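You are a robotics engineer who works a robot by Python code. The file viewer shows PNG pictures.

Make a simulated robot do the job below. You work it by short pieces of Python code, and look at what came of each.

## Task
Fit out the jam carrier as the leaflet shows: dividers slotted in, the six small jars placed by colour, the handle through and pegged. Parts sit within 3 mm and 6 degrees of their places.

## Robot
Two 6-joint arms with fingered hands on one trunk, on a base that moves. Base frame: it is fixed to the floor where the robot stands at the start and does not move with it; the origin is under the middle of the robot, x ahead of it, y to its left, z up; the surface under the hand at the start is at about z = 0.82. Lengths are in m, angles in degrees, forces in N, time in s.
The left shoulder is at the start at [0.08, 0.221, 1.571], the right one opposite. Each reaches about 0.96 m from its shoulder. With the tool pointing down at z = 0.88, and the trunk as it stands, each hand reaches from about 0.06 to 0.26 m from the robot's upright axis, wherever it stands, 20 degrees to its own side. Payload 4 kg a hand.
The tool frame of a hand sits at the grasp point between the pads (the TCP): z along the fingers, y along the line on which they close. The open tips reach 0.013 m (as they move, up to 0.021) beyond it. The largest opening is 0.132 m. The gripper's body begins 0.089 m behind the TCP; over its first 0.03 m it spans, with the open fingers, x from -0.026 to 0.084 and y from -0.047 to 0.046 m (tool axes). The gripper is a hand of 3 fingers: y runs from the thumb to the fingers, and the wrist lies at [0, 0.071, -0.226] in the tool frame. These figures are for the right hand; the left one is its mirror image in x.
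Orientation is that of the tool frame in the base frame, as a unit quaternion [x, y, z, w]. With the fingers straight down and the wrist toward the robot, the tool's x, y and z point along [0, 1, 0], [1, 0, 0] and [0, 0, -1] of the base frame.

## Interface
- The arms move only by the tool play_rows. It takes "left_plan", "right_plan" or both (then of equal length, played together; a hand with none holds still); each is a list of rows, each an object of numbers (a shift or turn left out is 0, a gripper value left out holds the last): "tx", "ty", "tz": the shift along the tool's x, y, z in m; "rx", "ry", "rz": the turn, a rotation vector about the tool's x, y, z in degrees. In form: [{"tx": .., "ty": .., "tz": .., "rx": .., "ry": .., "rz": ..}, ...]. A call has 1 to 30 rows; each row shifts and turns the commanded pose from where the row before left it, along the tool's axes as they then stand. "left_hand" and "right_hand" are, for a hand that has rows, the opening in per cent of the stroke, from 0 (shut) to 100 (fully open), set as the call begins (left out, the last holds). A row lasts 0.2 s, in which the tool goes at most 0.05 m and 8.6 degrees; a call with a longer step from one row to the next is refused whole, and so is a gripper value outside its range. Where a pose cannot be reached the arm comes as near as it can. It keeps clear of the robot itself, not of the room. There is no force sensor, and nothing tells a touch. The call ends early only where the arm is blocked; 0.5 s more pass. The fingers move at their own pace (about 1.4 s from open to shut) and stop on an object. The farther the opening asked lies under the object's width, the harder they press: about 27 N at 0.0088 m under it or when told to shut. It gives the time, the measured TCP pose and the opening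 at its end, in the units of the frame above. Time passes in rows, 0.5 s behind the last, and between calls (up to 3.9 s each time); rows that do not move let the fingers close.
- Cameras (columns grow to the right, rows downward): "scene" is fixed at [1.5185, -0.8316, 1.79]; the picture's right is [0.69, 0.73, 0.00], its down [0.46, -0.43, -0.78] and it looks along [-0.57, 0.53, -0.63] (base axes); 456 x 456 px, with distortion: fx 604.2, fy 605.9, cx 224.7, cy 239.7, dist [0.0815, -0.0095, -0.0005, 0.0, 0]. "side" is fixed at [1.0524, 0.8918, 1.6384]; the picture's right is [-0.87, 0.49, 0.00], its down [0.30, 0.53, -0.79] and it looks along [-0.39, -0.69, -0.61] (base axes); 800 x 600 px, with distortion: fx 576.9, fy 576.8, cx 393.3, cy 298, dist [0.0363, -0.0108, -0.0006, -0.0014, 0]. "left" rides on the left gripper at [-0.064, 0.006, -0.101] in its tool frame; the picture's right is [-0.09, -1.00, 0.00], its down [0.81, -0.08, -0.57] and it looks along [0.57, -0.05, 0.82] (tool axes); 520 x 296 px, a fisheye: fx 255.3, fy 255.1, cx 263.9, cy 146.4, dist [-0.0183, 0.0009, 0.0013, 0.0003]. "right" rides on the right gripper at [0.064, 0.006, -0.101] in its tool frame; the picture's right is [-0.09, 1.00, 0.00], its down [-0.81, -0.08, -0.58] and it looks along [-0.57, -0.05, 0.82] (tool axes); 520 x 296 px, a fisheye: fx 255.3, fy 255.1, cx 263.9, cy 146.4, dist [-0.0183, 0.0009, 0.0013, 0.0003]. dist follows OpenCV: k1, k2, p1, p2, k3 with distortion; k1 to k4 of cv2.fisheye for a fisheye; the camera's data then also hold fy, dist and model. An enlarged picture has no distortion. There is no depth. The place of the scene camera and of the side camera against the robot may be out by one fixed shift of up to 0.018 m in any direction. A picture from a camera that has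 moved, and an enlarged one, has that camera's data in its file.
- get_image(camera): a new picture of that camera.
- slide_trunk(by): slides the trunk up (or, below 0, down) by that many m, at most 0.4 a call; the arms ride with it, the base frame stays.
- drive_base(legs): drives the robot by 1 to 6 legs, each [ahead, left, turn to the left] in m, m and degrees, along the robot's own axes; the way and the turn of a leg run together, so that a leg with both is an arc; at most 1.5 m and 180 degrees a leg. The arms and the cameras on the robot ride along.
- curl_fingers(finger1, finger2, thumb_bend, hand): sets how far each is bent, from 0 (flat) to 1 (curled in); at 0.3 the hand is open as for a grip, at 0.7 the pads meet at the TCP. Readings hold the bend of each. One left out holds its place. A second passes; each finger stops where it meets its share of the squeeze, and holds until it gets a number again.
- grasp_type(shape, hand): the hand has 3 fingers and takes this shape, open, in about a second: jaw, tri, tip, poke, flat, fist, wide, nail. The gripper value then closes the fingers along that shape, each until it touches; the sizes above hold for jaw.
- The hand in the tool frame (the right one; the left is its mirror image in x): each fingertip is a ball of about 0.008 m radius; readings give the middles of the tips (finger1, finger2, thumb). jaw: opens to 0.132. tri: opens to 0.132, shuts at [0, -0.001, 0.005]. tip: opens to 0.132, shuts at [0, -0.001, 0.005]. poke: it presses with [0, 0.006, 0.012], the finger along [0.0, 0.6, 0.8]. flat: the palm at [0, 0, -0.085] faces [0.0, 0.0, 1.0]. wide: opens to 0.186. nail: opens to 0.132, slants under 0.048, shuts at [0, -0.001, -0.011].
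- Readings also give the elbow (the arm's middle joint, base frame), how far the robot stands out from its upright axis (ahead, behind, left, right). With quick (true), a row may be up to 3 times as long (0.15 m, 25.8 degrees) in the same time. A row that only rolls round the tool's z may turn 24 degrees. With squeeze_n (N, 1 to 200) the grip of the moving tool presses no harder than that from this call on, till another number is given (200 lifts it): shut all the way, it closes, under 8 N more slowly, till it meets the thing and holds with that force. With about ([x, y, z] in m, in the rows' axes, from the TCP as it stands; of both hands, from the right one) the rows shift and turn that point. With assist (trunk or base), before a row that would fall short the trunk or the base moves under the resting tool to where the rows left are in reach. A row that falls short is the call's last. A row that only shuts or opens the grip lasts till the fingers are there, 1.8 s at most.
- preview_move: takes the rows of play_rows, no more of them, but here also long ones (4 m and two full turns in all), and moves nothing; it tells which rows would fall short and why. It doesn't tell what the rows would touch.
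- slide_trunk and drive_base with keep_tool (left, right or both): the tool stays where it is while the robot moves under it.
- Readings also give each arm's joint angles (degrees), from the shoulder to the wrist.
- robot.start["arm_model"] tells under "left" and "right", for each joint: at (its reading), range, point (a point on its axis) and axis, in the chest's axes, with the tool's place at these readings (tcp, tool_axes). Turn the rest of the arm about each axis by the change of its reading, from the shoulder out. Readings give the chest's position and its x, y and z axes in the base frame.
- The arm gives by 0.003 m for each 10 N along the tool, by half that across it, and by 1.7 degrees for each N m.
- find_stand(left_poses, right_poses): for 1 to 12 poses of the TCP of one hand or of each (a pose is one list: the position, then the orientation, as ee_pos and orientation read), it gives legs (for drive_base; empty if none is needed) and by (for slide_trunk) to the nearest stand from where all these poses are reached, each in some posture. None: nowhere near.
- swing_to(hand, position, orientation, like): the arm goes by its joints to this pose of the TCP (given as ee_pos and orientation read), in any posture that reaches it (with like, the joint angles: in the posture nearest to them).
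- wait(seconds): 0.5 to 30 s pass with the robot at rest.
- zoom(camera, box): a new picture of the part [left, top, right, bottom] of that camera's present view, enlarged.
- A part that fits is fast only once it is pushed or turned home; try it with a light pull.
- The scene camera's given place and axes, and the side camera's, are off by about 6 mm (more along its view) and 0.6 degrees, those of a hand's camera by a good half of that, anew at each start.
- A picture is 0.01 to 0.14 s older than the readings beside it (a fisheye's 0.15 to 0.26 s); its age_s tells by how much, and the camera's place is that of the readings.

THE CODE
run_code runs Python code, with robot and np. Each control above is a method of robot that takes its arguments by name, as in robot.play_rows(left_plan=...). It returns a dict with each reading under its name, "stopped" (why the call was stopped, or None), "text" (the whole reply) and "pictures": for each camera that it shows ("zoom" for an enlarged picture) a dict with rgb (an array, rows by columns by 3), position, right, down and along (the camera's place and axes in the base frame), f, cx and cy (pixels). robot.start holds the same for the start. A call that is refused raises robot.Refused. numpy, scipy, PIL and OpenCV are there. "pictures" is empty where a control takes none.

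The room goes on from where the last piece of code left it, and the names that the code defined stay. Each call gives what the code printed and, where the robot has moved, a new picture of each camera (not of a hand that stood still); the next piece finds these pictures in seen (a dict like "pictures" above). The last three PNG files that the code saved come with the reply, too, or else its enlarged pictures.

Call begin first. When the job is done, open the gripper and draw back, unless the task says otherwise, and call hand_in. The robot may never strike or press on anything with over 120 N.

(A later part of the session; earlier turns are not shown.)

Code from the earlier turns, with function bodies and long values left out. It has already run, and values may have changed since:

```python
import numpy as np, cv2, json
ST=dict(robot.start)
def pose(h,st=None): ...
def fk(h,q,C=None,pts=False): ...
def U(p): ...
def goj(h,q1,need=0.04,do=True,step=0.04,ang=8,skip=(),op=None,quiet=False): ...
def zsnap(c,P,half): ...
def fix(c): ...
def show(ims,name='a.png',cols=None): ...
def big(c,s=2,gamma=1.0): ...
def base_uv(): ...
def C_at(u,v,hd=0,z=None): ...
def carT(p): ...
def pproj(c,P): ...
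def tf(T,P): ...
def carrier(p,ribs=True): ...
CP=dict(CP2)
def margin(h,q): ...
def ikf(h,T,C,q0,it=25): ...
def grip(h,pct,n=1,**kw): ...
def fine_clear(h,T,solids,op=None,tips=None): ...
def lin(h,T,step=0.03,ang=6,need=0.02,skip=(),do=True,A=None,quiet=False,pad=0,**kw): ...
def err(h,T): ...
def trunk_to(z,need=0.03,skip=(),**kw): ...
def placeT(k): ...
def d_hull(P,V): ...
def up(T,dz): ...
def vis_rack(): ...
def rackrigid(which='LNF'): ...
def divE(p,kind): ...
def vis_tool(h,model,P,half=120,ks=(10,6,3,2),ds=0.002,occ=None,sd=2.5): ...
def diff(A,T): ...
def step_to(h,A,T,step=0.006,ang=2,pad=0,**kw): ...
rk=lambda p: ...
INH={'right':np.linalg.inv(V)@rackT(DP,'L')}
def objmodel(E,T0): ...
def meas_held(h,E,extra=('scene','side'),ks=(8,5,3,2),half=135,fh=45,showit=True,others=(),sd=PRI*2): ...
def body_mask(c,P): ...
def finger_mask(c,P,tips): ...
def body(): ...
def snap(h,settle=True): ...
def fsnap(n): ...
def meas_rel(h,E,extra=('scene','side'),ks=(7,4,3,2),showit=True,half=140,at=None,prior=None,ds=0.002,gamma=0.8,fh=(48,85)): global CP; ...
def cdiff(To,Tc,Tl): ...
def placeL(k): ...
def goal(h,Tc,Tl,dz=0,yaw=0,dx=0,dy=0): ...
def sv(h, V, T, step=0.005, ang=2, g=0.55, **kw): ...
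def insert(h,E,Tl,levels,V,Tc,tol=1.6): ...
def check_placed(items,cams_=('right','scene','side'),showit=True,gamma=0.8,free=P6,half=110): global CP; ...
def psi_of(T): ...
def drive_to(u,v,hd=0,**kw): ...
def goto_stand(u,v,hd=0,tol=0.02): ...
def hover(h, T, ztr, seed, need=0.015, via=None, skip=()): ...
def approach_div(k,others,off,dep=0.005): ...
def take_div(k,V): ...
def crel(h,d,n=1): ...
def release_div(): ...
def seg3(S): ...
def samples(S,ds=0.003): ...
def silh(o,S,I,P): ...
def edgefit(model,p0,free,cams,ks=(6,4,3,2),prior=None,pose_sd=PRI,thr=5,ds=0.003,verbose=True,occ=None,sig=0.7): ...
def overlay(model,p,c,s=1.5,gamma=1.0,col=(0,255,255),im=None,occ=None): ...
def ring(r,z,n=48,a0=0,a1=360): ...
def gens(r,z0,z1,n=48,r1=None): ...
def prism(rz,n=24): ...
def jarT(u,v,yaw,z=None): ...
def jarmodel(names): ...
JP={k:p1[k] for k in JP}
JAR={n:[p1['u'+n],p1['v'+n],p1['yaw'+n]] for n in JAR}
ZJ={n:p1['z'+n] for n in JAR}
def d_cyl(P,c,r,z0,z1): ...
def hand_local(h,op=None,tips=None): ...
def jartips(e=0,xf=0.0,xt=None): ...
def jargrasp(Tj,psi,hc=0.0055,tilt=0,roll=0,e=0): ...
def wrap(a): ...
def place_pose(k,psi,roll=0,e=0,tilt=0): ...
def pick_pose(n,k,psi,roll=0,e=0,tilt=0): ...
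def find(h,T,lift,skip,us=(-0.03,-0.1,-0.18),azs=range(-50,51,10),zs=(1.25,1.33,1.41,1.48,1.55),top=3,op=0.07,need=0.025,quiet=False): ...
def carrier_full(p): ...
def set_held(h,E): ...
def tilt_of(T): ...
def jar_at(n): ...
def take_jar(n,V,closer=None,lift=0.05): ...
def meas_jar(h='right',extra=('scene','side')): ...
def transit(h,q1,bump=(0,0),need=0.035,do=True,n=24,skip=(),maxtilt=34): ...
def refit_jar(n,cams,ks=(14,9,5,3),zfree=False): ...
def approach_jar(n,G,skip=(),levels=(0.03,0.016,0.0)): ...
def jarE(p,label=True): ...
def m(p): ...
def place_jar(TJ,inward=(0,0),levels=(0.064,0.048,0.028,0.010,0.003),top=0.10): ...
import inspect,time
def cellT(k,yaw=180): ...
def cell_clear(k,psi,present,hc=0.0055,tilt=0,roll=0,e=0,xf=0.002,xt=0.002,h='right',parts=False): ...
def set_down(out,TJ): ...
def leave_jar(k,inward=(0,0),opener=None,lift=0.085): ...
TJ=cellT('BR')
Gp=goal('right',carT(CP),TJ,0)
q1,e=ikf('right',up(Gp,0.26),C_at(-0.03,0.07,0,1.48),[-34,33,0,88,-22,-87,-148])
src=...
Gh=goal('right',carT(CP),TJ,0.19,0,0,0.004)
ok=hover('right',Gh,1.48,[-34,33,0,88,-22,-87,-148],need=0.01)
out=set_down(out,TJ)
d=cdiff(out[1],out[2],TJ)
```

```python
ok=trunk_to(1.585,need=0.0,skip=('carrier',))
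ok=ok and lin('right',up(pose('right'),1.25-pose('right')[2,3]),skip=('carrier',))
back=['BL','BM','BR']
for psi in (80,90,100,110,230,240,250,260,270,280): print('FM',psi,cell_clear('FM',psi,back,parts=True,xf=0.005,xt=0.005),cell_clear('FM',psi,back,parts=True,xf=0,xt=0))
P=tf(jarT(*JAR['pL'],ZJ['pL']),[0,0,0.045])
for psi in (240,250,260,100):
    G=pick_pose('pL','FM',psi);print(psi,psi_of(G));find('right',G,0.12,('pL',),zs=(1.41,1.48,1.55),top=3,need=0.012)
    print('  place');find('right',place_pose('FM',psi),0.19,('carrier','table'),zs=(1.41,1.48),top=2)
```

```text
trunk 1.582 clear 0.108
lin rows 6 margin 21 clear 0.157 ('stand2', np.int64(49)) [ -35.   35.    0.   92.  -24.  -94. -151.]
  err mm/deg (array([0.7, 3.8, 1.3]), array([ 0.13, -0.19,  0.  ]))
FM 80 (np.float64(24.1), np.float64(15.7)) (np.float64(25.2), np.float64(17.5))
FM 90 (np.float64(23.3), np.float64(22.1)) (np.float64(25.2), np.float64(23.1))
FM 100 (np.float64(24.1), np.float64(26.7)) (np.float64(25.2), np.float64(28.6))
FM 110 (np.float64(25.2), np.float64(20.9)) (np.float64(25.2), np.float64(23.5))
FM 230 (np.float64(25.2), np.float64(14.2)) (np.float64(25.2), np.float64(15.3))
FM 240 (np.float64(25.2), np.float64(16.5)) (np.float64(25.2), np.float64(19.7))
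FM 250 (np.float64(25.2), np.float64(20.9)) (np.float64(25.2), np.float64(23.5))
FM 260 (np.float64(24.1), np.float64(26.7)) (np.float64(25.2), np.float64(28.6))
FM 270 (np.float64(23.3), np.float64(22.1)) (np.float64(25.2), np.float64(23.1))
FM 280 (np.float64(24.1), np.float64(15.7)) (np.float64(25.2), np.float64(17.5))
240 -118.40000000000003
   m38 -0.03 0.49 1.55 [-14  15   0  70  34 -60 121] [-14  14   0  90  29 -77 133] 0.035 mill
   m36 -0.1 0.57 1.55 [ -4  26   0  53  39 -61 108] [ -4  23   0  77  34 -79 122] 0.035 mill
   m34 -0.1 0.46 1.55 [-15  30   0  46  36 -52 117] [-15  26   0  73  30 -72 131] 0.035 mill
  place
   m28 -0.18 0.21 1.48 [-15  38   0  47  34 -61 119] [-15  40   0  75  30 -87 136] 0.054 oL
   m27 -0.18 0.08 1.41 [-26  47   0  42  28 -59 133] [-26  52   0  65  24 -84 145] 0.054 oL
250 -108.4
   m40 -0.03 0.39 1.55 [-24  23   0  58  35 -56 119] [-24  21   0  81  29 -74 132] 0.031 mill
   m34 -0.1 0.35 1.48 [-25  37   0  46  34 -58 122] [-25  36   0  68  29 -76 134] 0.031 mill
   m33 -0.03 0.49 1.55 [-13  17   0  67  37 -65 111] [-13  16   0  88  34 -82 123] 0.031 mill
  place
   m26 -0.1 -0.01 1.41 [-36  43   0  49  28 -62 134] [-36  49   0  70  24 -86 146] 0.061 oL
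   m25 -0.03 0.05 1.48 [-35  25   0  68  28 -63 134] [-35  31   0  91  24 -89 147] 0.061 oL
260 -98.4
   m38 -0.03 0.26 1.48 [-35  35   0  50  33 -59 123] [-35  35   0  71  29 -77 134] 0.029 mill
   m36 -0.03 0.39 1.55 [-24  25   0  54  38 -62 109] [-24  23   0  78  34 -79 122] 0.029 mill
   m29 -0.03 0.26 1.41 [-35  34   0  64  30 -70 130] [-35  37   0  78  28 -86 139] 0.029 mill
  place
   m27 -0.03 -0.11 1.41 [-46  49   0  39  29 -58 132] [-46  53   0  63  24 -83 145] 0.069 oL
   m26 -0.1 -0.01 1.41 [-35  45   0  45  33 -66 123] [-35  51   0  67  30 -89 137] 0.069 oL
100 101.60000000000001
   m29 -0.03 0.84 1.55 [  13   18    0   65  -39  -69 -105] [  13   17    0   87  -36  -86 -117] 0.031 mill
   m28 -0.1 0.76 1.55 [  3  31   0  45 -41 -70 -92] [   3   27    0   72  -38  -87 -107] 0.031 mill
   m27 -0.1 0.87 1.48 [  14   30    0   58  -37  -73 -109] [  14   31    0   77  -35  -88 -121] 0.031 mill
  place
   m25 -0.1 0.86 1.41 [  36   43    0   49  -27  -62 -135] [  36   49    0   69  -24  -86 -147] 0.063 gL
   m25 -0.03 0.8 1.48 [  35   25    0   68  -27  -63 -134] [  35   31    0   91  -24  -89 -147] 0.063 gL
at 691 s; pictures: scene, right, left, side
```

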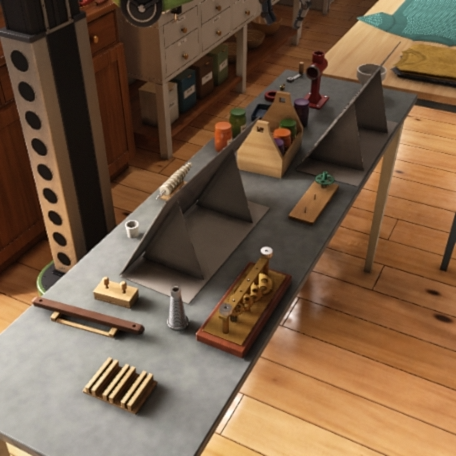

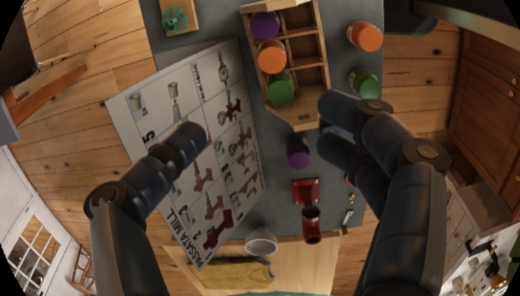

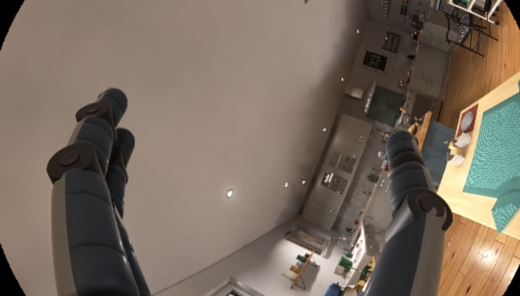

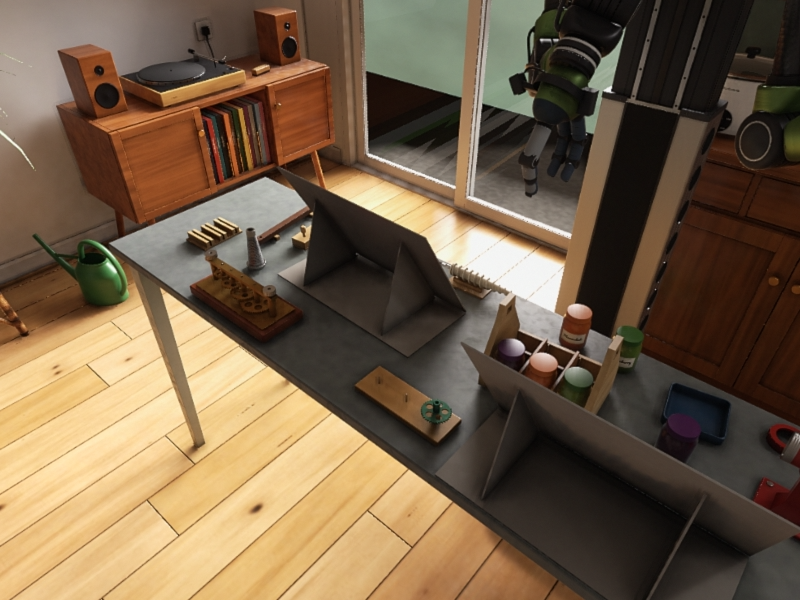

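```python
import itertools
def best(k,pres,psis,n=4):
    R=[]
    for psi in psis:
        for roll in (-16,-8,0,8,16):
            for e in (-0.022,-0.011,0,0.012,0.025):
                for tilt in (-10,0,10):
                    c=min(cell_clear(k,psi,pres,tilt=tilt,roll=roll,e=e,xf=0.002,xt=0.002),cell_clear(k,psi,pres,tilt=tilt,roll=roll,e=e,xf=0,xt=0))
                    R.append((round(c*1e3,1),psi,roll,e,tilt))
    R.sort(reverse=True);return R[:n],[r for r in R if r[4]==0][:n],[r for r in R if r[4]==0 and r[3]==0][:3]
t0=time.time()
for k,pres in (('FL',back),('FL',back+['FM']),('FM',back+['FL','FR'])):
    print(k,pres)
    for r in best(k,pres,range(0,360,10)): print('   ',r)
print(time.time()-t0)
```

```text
FL ['BL', 'BM', 'BR']
    [(np.float64(3.0), 210, -8, -0.011, 10), (np.float64(3.0), 210, -8, -0.022, 10), (np.float64(3.0), 210, -16, 0, 10), (np.float64(3.0), 210, -16, -0.011, 10)]
    [(np.float64(2.6), 210, -8, -0.022, 0), (np.float64(1.6), 210, -16, -0.022, 0), (np.float64(0.9), 210, -16, -0.011, 0), (np.float64(0.2), 210, -16, 0, 0)]
    [(np.float64(0.2), 210, -16, 0, 0), (np.float64(-1.3), 160, -16, 0, 0), (np.float64(-2.1), 160, -8, 0, 0)]
FL ['BL', 'BM', 'BR', 'FM']
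    [(np.float64(3.0), 210, -8, -0.011, 10), (np.float64(3.0), 210, -8, -0.022, 10), (np.float64(3.0), 210, -16, 0, 10), (np.float64(3.0), 210, -16, -0.011, 10)]
    [(np.float64(2.6), 210, -8, -0.022, 0), (np.float64(1.6), 210, -16, -0.022, 0), (np.float64(0.9), 210, -16, -0.011, 0), (np.float64(0.2), 210, -16, 0, 0)]
    [(np.float64(0.2), 210, -16, 0, 0), (np.float64(-1.3), 160, -16, 0, 0), (np.float64(-2.1), 160, -8, 0, 0)]
FM ['BL', 'BM', 'BR', 'FL', 'FR']
    [(np.float64(5.9), 220, 16, 0, -10), (np.float64(5.9), 220, 16, -0.011, -10), (np.float64(5.9), 220, 16, -0.022, -10), (np.float64(5.9), 140, -16, 0, -10)]
    [(np.float64(5.5), 220, 16, 0.025, 0), (np.float64(5.5), 220, 16, 0.012, 0), (np.float64(5.5), 220, 16, 0, 0), (np.float64(5.5), 220, 16, -0.011, 0)]
    [(np.float64(5.5), 220, 16, 0, 0), (np.float64(5.5), 140, -16, 0, 0), (np.float64(5.1), 220, 8, 0, 0)]
26.75344705581665
at 691 s; pictures: none, as the robot has not moved
```

```python
G=pick_pose('pL','FM',100)
qv=np.array([13,28,0,95,-36,-100,-125.])
print(U(fk('right',qv,C_at(-0.03,0.84))[:3,3]),tilt_of(fk('right',qv,C_at(-0.03,0.84))))
ok=goj('right',qv,need=0.05)
ok=ok and goto_stand(-0.03,0.84)
grip('right',54)
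ok=ok and hover('right',up(G,0.12),1.55,[13,17,0,87,-36,-86,-117])
if ok:
    P=tf(jarT(*JAR['pL'],ZJ['pL']),[0,0,0.045])
    cams=[fix(zsnap(snap('right'),P,90)),fix(zsnap(fsnap('scene'),P,30)),fix(zsnap(fsnap('side'),P,50))]
    show(refit_jar('pL',cams),cols=3)
```

```text
[0.5725 0.435  1.2   ] 3.5402144347703075
rows 14 clear (np.float64(0.09604324286014787), 'stand1', np.int64(28))
right [13.7, 28.0, 0.0, 95.4, -35.9, -100.3, -125.6] [ 0.5735 -0.3422  1.2002]
drive clear (np.float64(0.09834264398763493), 'stand1', np.int64(28), 'right', np.float64(0.3333333333333333))
base [-0.0307  0.8276 -0.4   ]
hover q [  11.   16.    0.   88.  -36.  -87. -116.] 0.0
trunk 1.5516 clear 0.037
pL [   0.5325    0.4445 -172.8849] moved mm [-0.4 -1.2] pts [122, 102, 114] 0.43
at 703 s; pictures: scene, right, left, side, a.png
```

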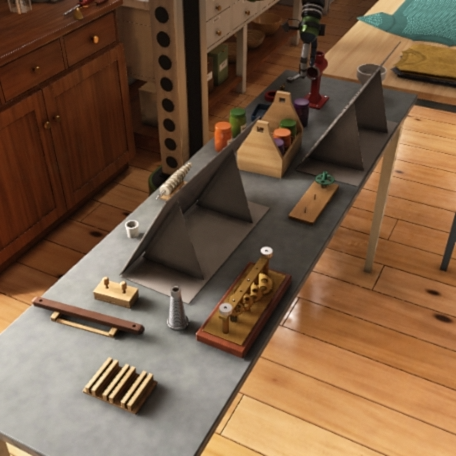

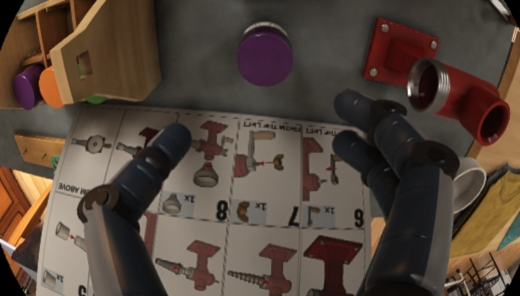

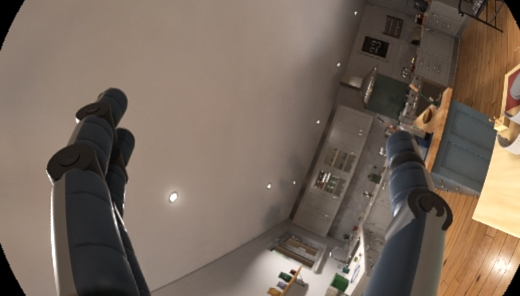

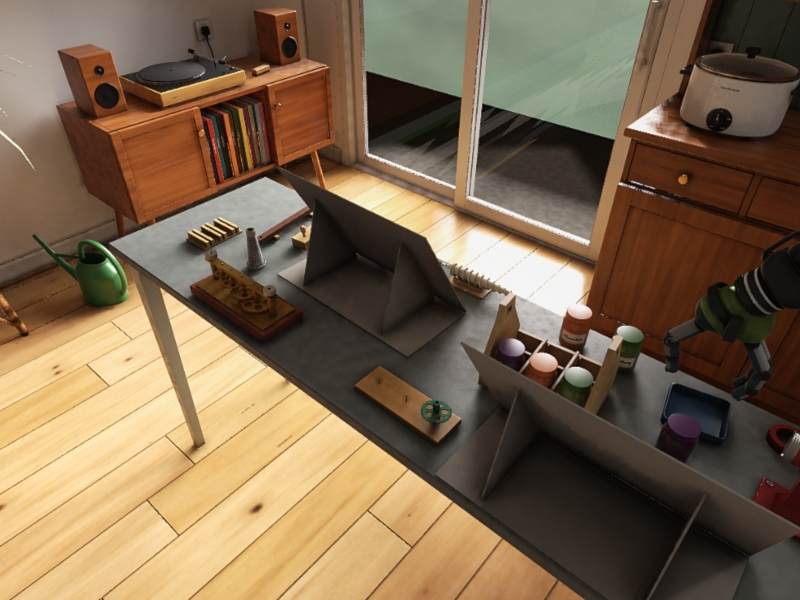

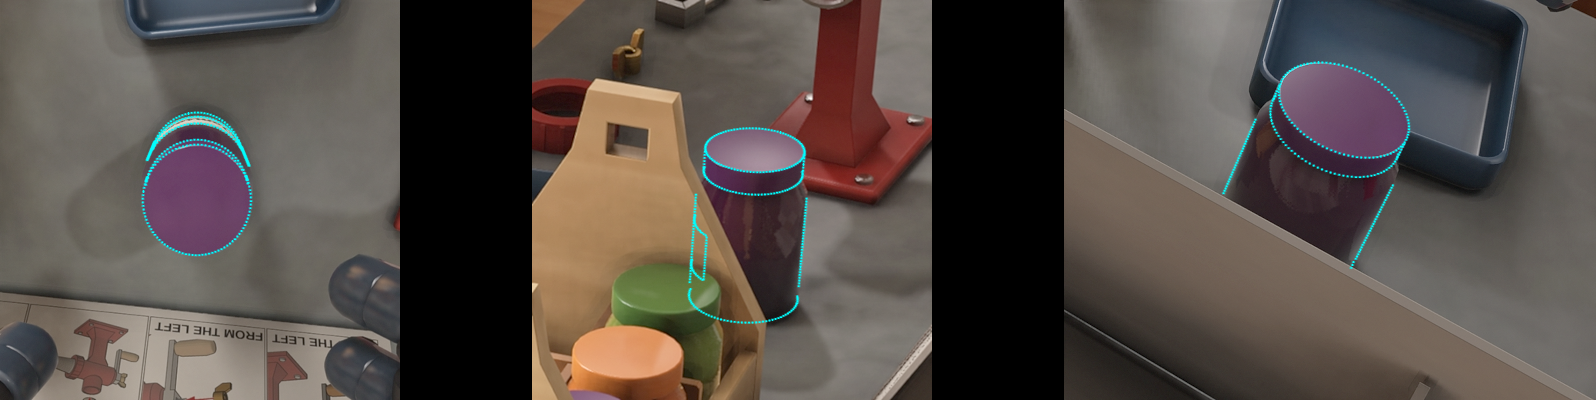

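```python
JAR['pL'][2]=-178.4
G=pick_pose('pL','FM',100)
V=approach_jar('pL',G)
```

```text
(array([ 0.6, -1.9, 48.1]), array([-0.26, -0.13, -0.  ])) [194] 0.36
(array([ 1.3,  1.7, 30.6]), array([ 0.36, -0.2 ,  0.  ])) [193] 0.44
(array([ 0.1,  0.7, 16.1]), array([0.1 , 0.39, 0.  ])) [192] 0.53
(array([ 0.8,  0.4, -0.5]), array([-0.17, -0.23,  0.07])) [195] 0.62
at 711 s; pictures: scene, right, side, a.png
```

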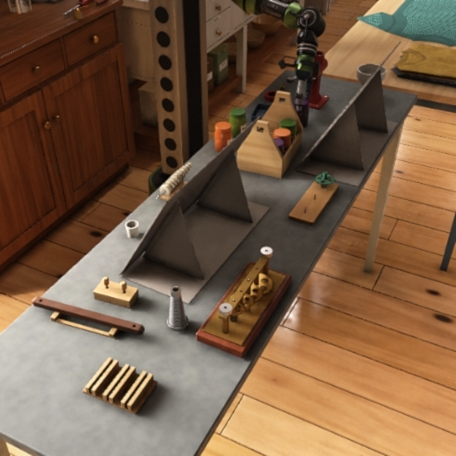

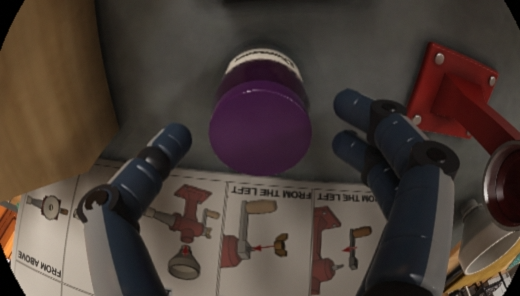

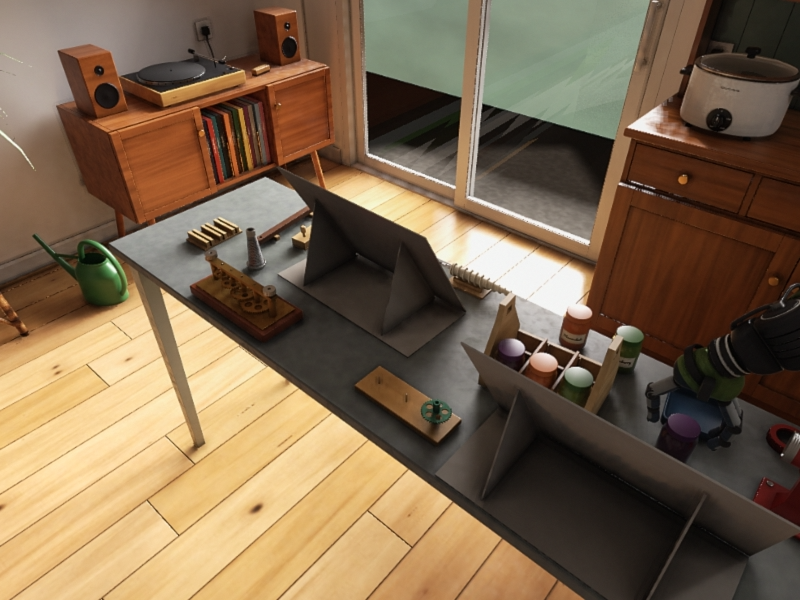

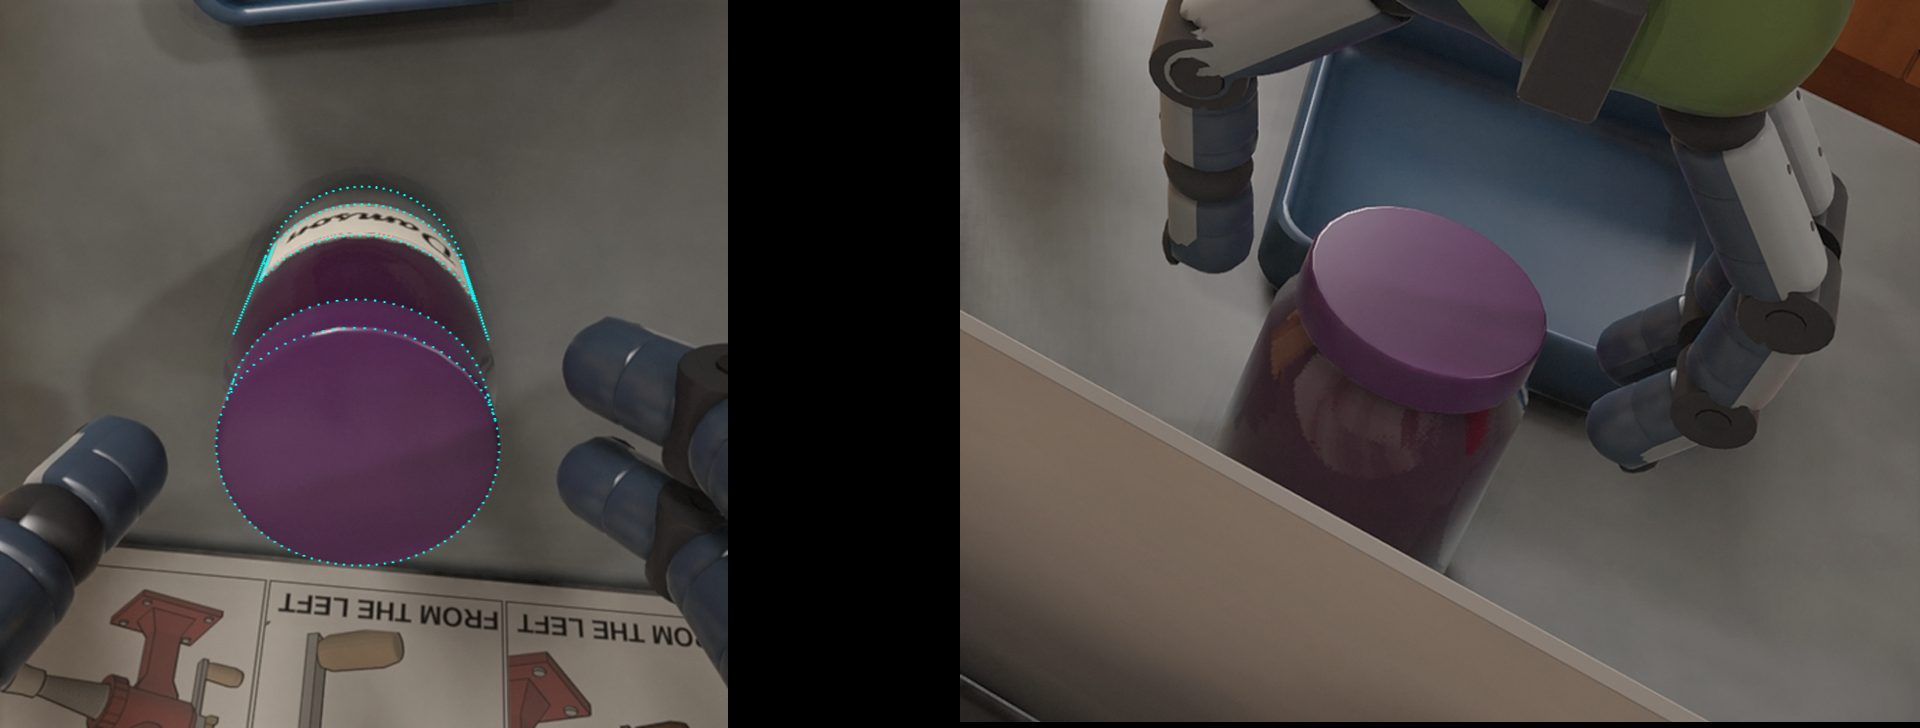

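```python
take_jar('pL',V)
def unwrap(c,T,a=80,W=1280,H=240,z0=0.010,z1=0.048):
    ph=np.radians(np.linspace(-a,a,W));zz=np.linspace(z1,z0,H);PH,ZZ=np.meshgrid(ph,zz);r=JP['rb']+0.0003
    P=tf(T,np.c_[r*np.cos(PH).ravel(),r*np.sin(PH).ravel(),ZZ.ravel()]);uv=pproj(c,P).astype(np.float32)
    im=cv2.remap(c['rgb'],uv[:,0].reshape(H,W),uv[:,1].reshape(H,W),cv2.INTER_CUBIC)
    im=(255*(im/255.)**0.7).astype(np.uint8)
    for d in(-JP['yawla'],0,JP['yawla']):
        x=int((d+a)/(2*a)*W);cv2.line(im,(x,0),(x,40),(0,255,255),1);cv2.line(im,(x,H-40),(x,H),(0,255,255),1)
    return im
c=snap('right');z=fix(zsnap(c,tf(c['tool']@INH['right'],[0.02,0,0.03]),48));T=z['toolf']@INH['right']
show([unwrap(z,T),big(z,1,0.7)],'b.png',cols=1)
```

```text
[[0.0124, 0.0281, 0.0046], [-0.0128, 0.0271, 0.0051], [0.0, -0.0288, 0.0031]] 0.0416 [0.58, 0.59, 0.57]
pts [159, 134, 118] med px 0.42 {'x': (0.0, 0.0007), 'y': (0.0008, 0.0008), 'z': (0.0005, 0.0007), 'rol': (1.2834, 0.1056), 'pit': (-0.0388, 0.1052), 'yaw': (-0.407, 0.6962)}
lid centre in hand [ 0.6  0.8 -1.8] tilt 1.2
at 717 s; pictures: scene, right, side, a.png, b.png
```

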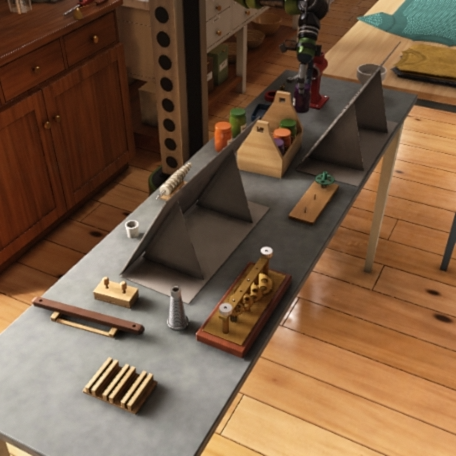

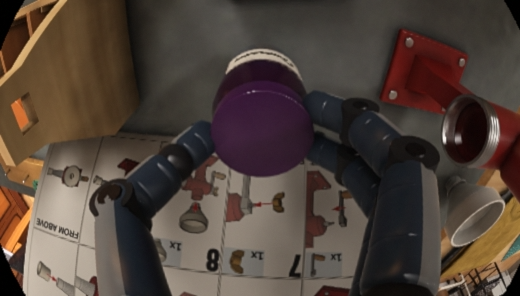

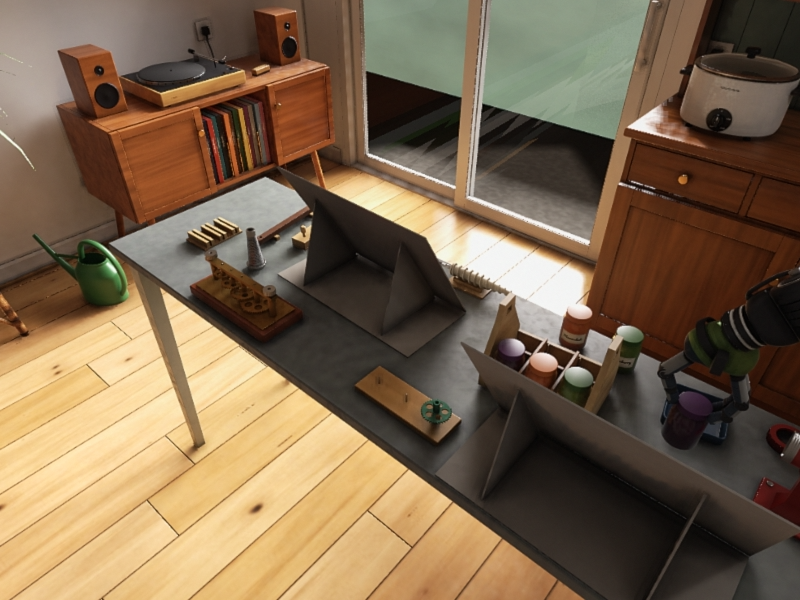

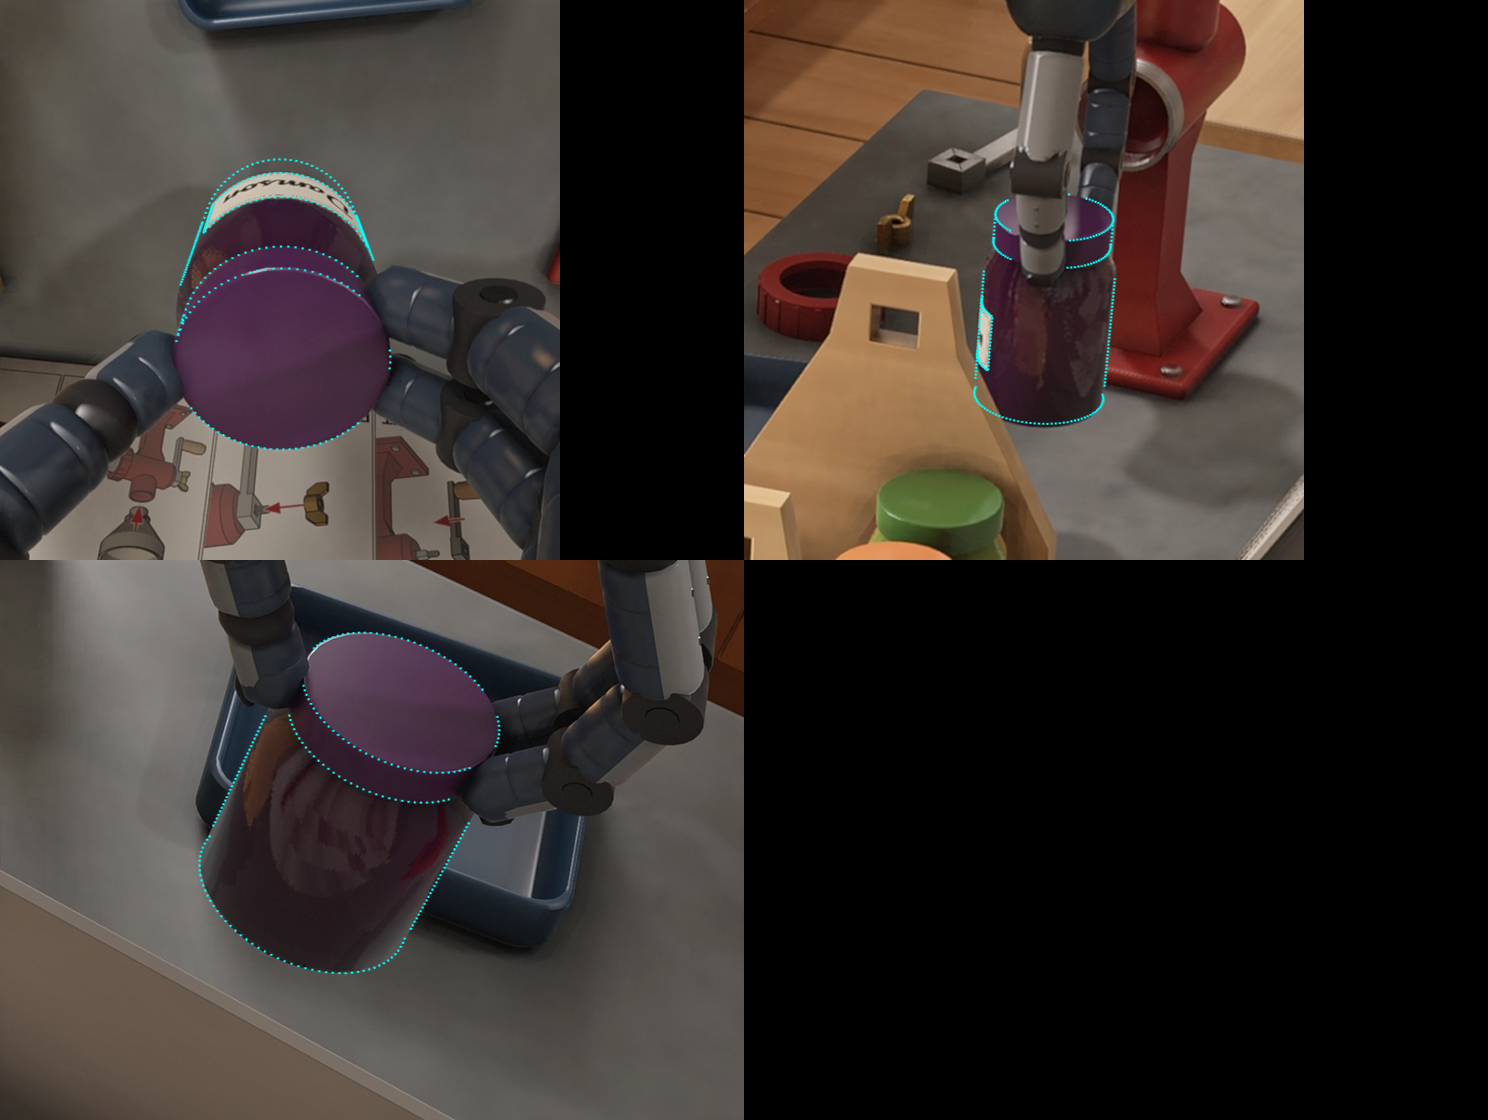

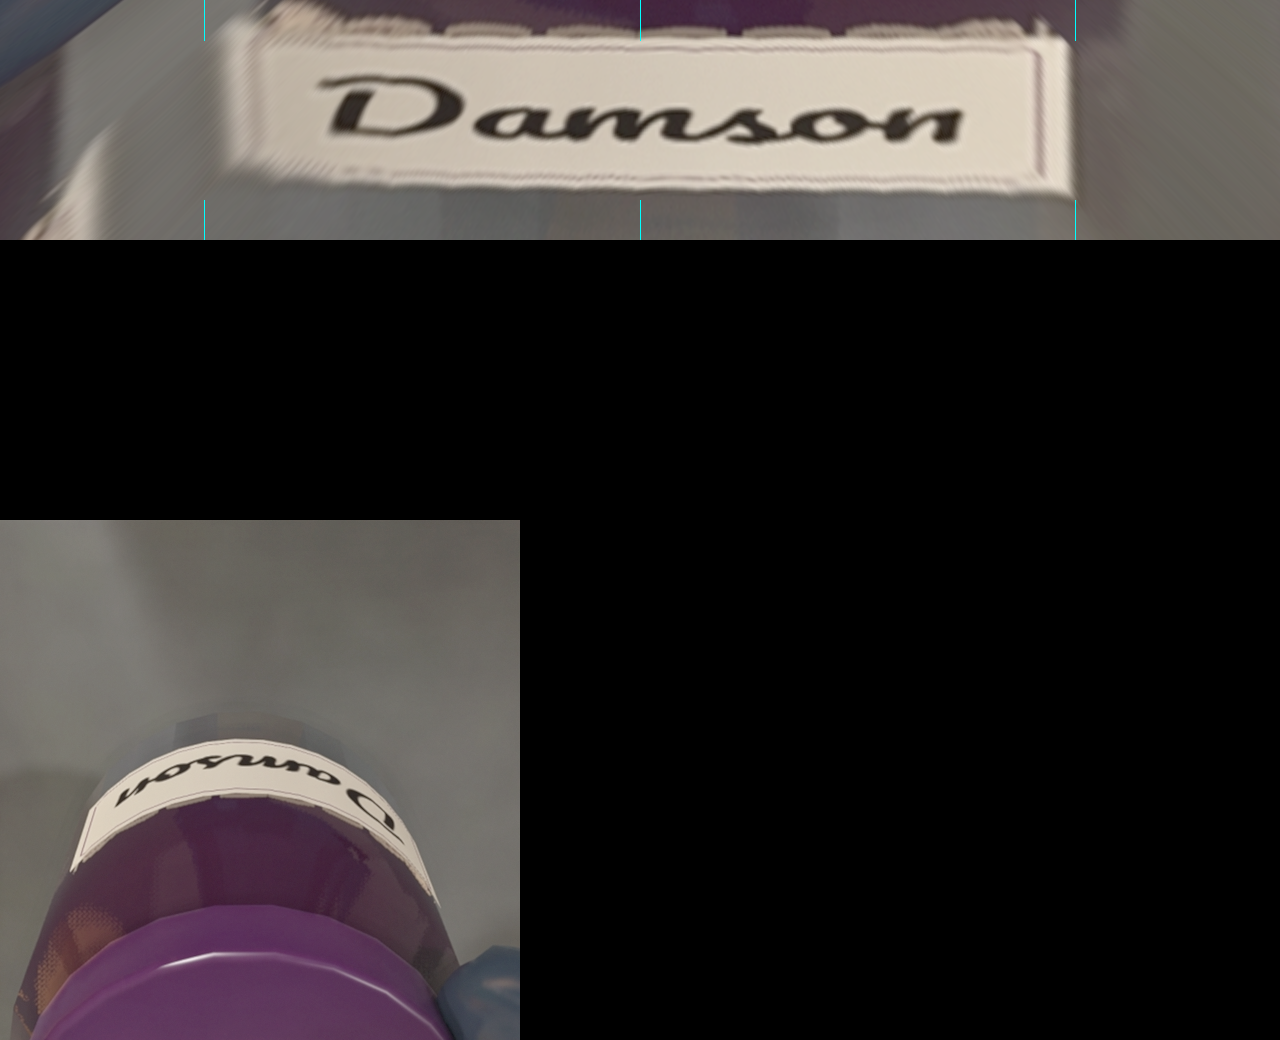

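```python
TJ=cellT('FM');TJ[0,3]-=0.0003
ok=trunk_to(1.585,need=0.02) and lin('right',up(pose('right'),0.14))
Gh=goal('right',carT(CP),TJ,0.19)
q1,e=ikf('right',Gh,C_at(*base_uv(),1.48),[35,31,0,91,-24,-89,-147]);print(np.round(q1),e,margin('right',q1),np.round(ikf('right',up(Gh,-0.19),C_at(*base_uv(),1.48),q1)[0]))
ok=ok and transit('right',q1,need=0.04)
ok=ok and hover('right',Gh,1.48,q1,need=0.01)
if ok:
    out=place_jar(TJ)
    V,To,Tc=out;print(fine_clear('right',V,[tf(Tc@np.linalg.inv(carT(CP)),x) for x in carrier(CP,False)[1]],tips=ST['right_fingertips']))
```

```text
trunk 1.5836 clear 0.037
lin rows 5 margin 19 clear 0.041 ('mill', np.int64(39)) [  11.   18.    0.   97.  -37.  -96. -123.]
  err mm/deg (array([ 1.8, -0.2,  4.6]), array([-0.01, -0.11, -0.  ]))
[  37.   33.    0.   87.  -22.  -87. -149.] 6.476877284466726e-06 23.337022283730136 [  37.   28.    0.   64.  -25.  -61. -137.]
transit rows 24 clear 0.085 mill max tilt 1
  at [37.3, 32.7, 0.0, 87.4, -22.0, -87.3, -148.6]
hover q [  37.   33.    0.   87.  -22.  -88. -149.] 0.0
trunk 1.4798 clear 0.030
carrier moved [-1.  -0.4] 0.05 | slip in hand [-2.2 -0.8 -0.3] [-1.7  1.6 -0.3]
(array([  7.4,  -0.3, 187.3]), array([ 1.84, -1.24, -0.26])) [1576, 1294, 1381] 0.34
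carrier moved [0.8 0.5] -0.04 | slip in hand [-0.1 -0.  -0.1] [-0.1  0.1 -0.1]
0.187 (array([  0.7,   0.6, 188.4]), array([0.13, 0.01, 0.02])) [1376, 1297, 1369] 0.33
carrier moved [-0.2 -0.1] -0.01 | slip in hand [0.3 0.1 0.2] [ 0.2 -0.4 -0.1]
0.1 (array([-0. ,  1.4, 99. ]), array([-0.12,  0.38, -0.08])) [1002, 1275, 1389] 0.33
carrier moved [ 0.3 -0.1] 0.01 | slip in hand [-0.   0.   0.1] [-0.3  0.1  0.1]
(array([ 0.3,  1.1, 64. ]), array([ 0.28, -0.05, -0.  ]))
carrier moved [-0.3 -0. ] 0.0 | slip in hand [ 0.  -0.1 -0. ] [-0.1 -0.1  0.1]
0.064 (array([ 0.6, -0.4, 64.2]), array([-0.02, -0.13,  0.06])) [956, 1284, 1304] 0.36
carrier moved [ 0.2 -0.4] 0.0 | slip in hand [-0.2  0.   0.1] [0.1 0.3 0. ]
0.048 (array([ 0.9,  0.4, 47.5]), array([-0.13, -0.41,  0.12])) [981, 1270, 1311] 0.35
carrier moved [-0.4  0.5] -0.02 | slip in hand [ 0.7  0.1 -0. ] [ 0.  -0.7  0. ]
0.028 (array([-1.7, -1.6, 28.4]), array([-0.4 ,  0.79,  0.16])) [969, 1245, 1277] 0.35
carrier moved [ 0.3 -0.5] 0.0 | slip in hand [ 0.2 -0.1  0.2] [-0.1 -0.1 -0. ]
0.01 (array([ 0. ,  0.8, 10.8]), array([0.26, 0.15, 0.11])) [932, 1158, 1227] 0.37
carrier moved [-0.   0.2] -0.01 | slip in hand [-0.1 -0.2  0. ] [-0.2  0.1 -0. ]
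0.003 (array([0.3, 1.3, 3.7]), array([0.46, 0.05, 0.06])) [917, 1177, 1195] 0.36
(0.0287, 6, [-0.012, 0.05, -0.044])
at 743 s; pictures: scene, right, left, side, a.png
```

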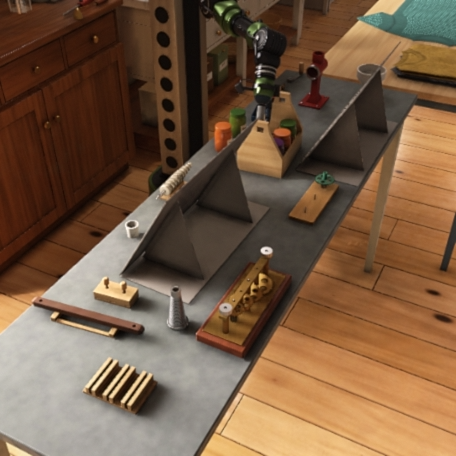

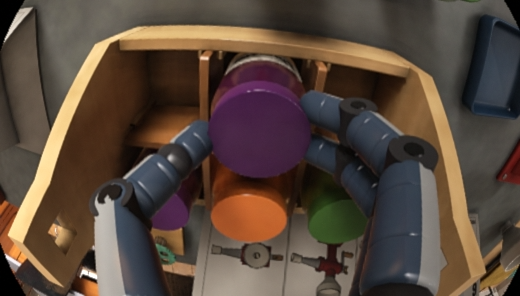

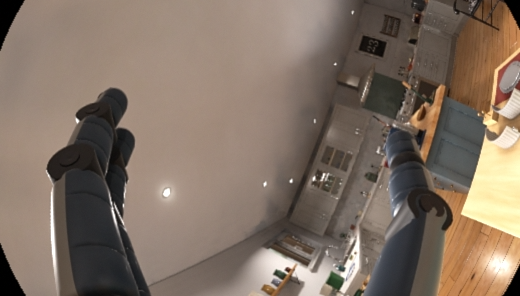

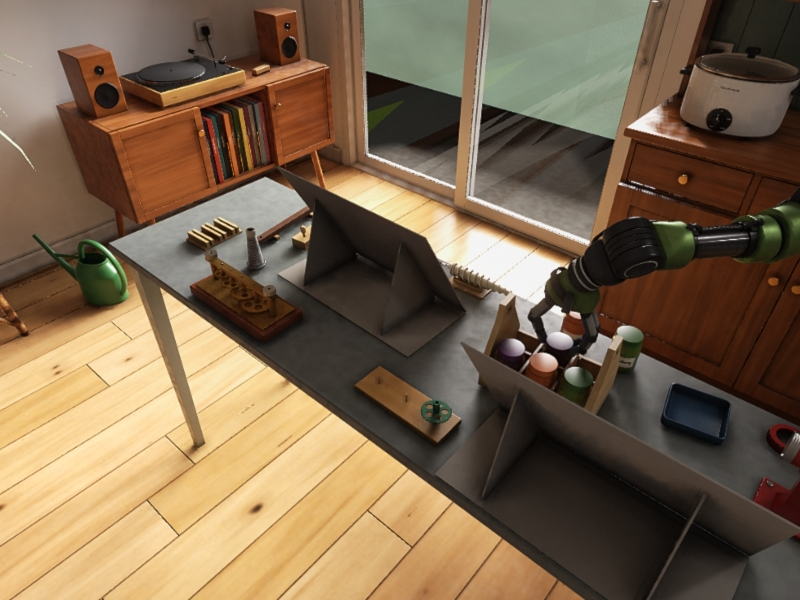

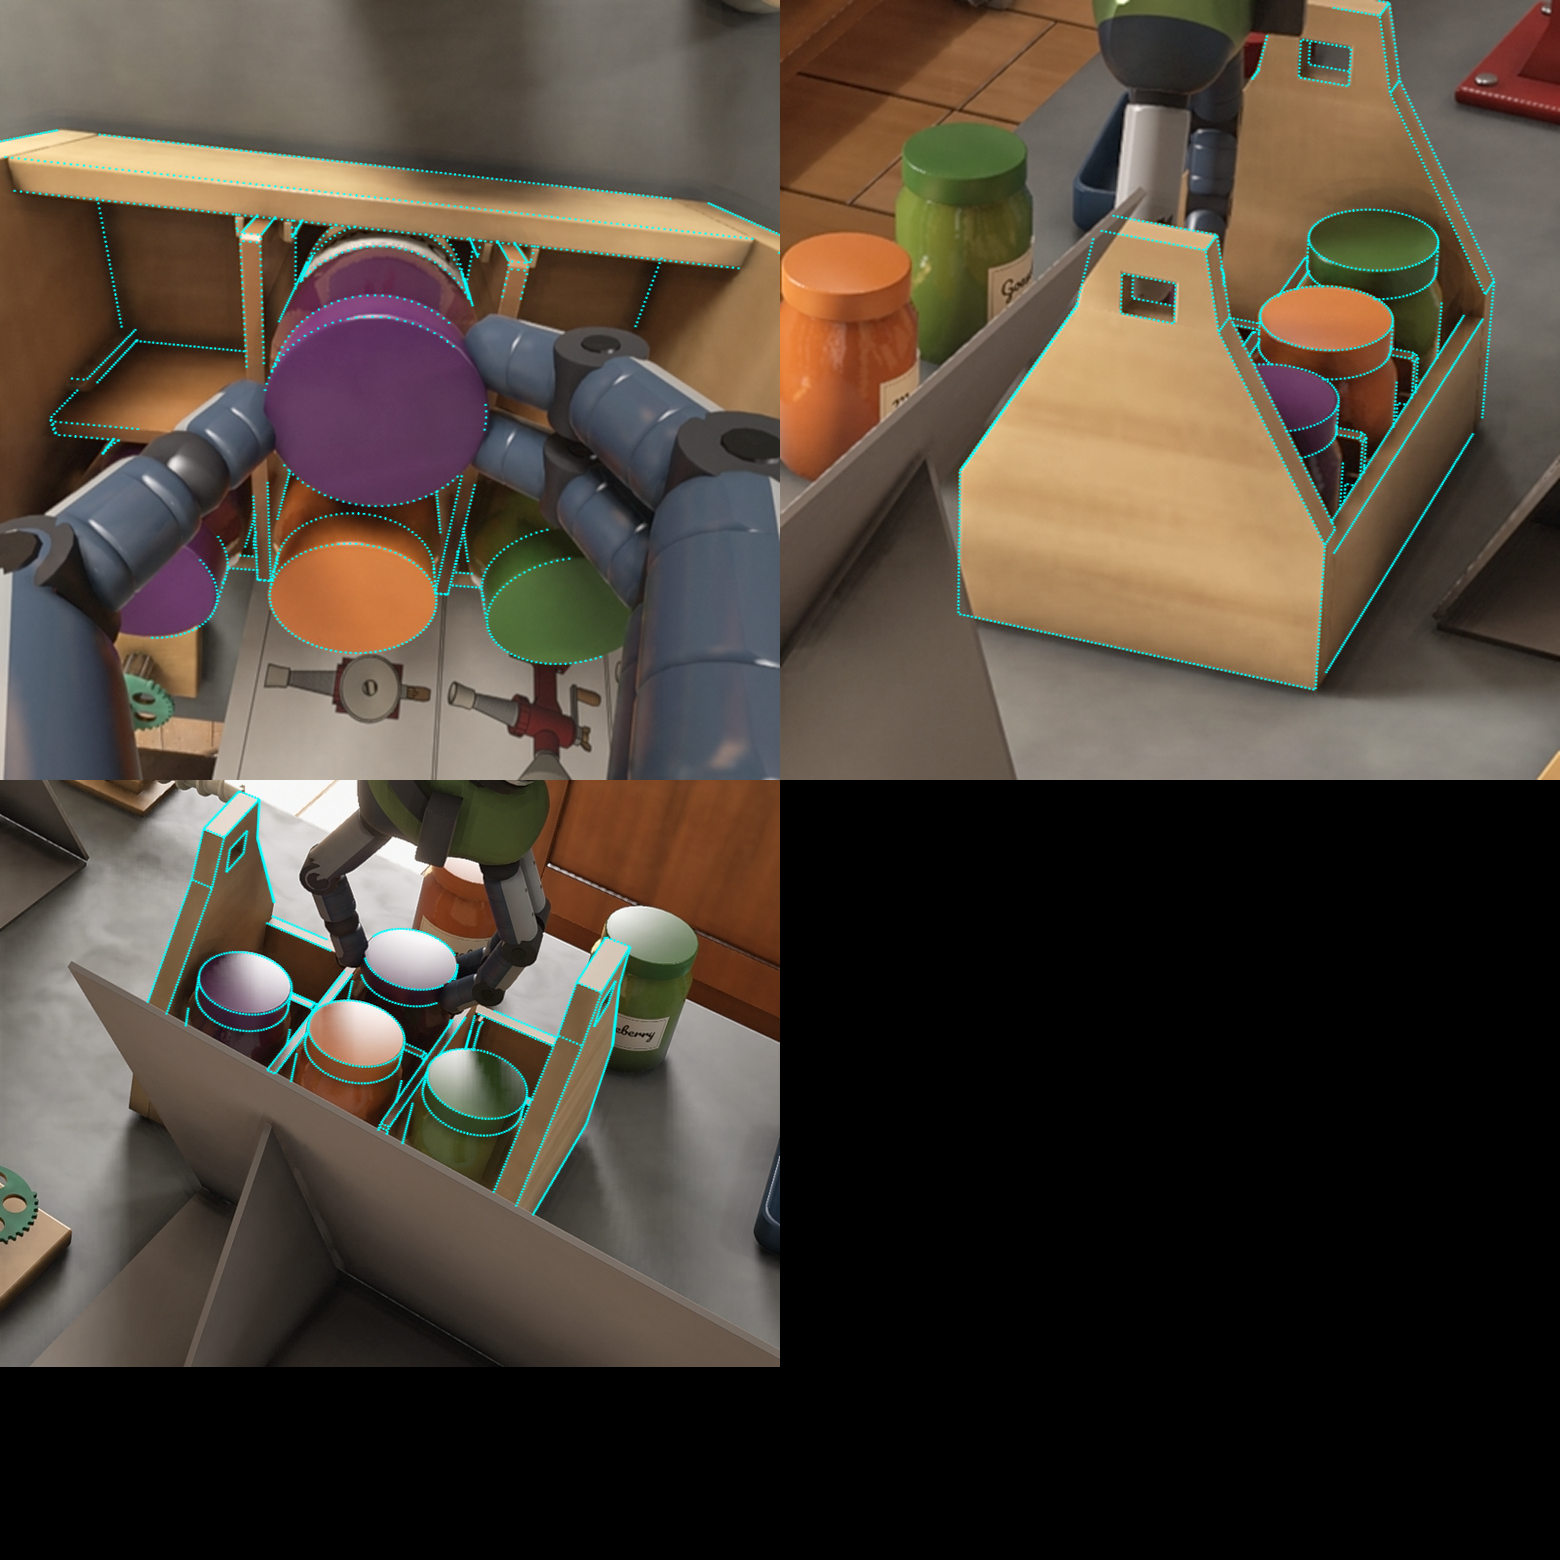

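```python
out=set_down(out,TJ);d=cdiff(out[1],out[2],TJ)
if d[0][2]<0.8 and np.abs(d[0][:2]).max()<1.6: leave_jar('FM')
```

```text
carrier moved [ 0.  -0.2] 0.02 | slip in hand [ 0.2 -0.3  0.3] [-0.3 -0.1  0. ]
(array([ 0.2, -0. ,  0.4]), array([0.36, 0.09, 0.07])) [895, 1156, 1194] 0.36
[[0.0124, 0.0355, 0.0048], [-0.0114, 0.0364, 0.005], [-0.0002, -0.0373, 0.0042]] 0.0555
carrier 0.5312 0.2082 5.15
 item 0 {'x': -0.2, 'y': 0.1, 'z': 0.3, 'rol': 0.5, 'pit': 0.0, 'yaw': -1.9}
at 750 s; pictures: scene, right, side, a.png
```

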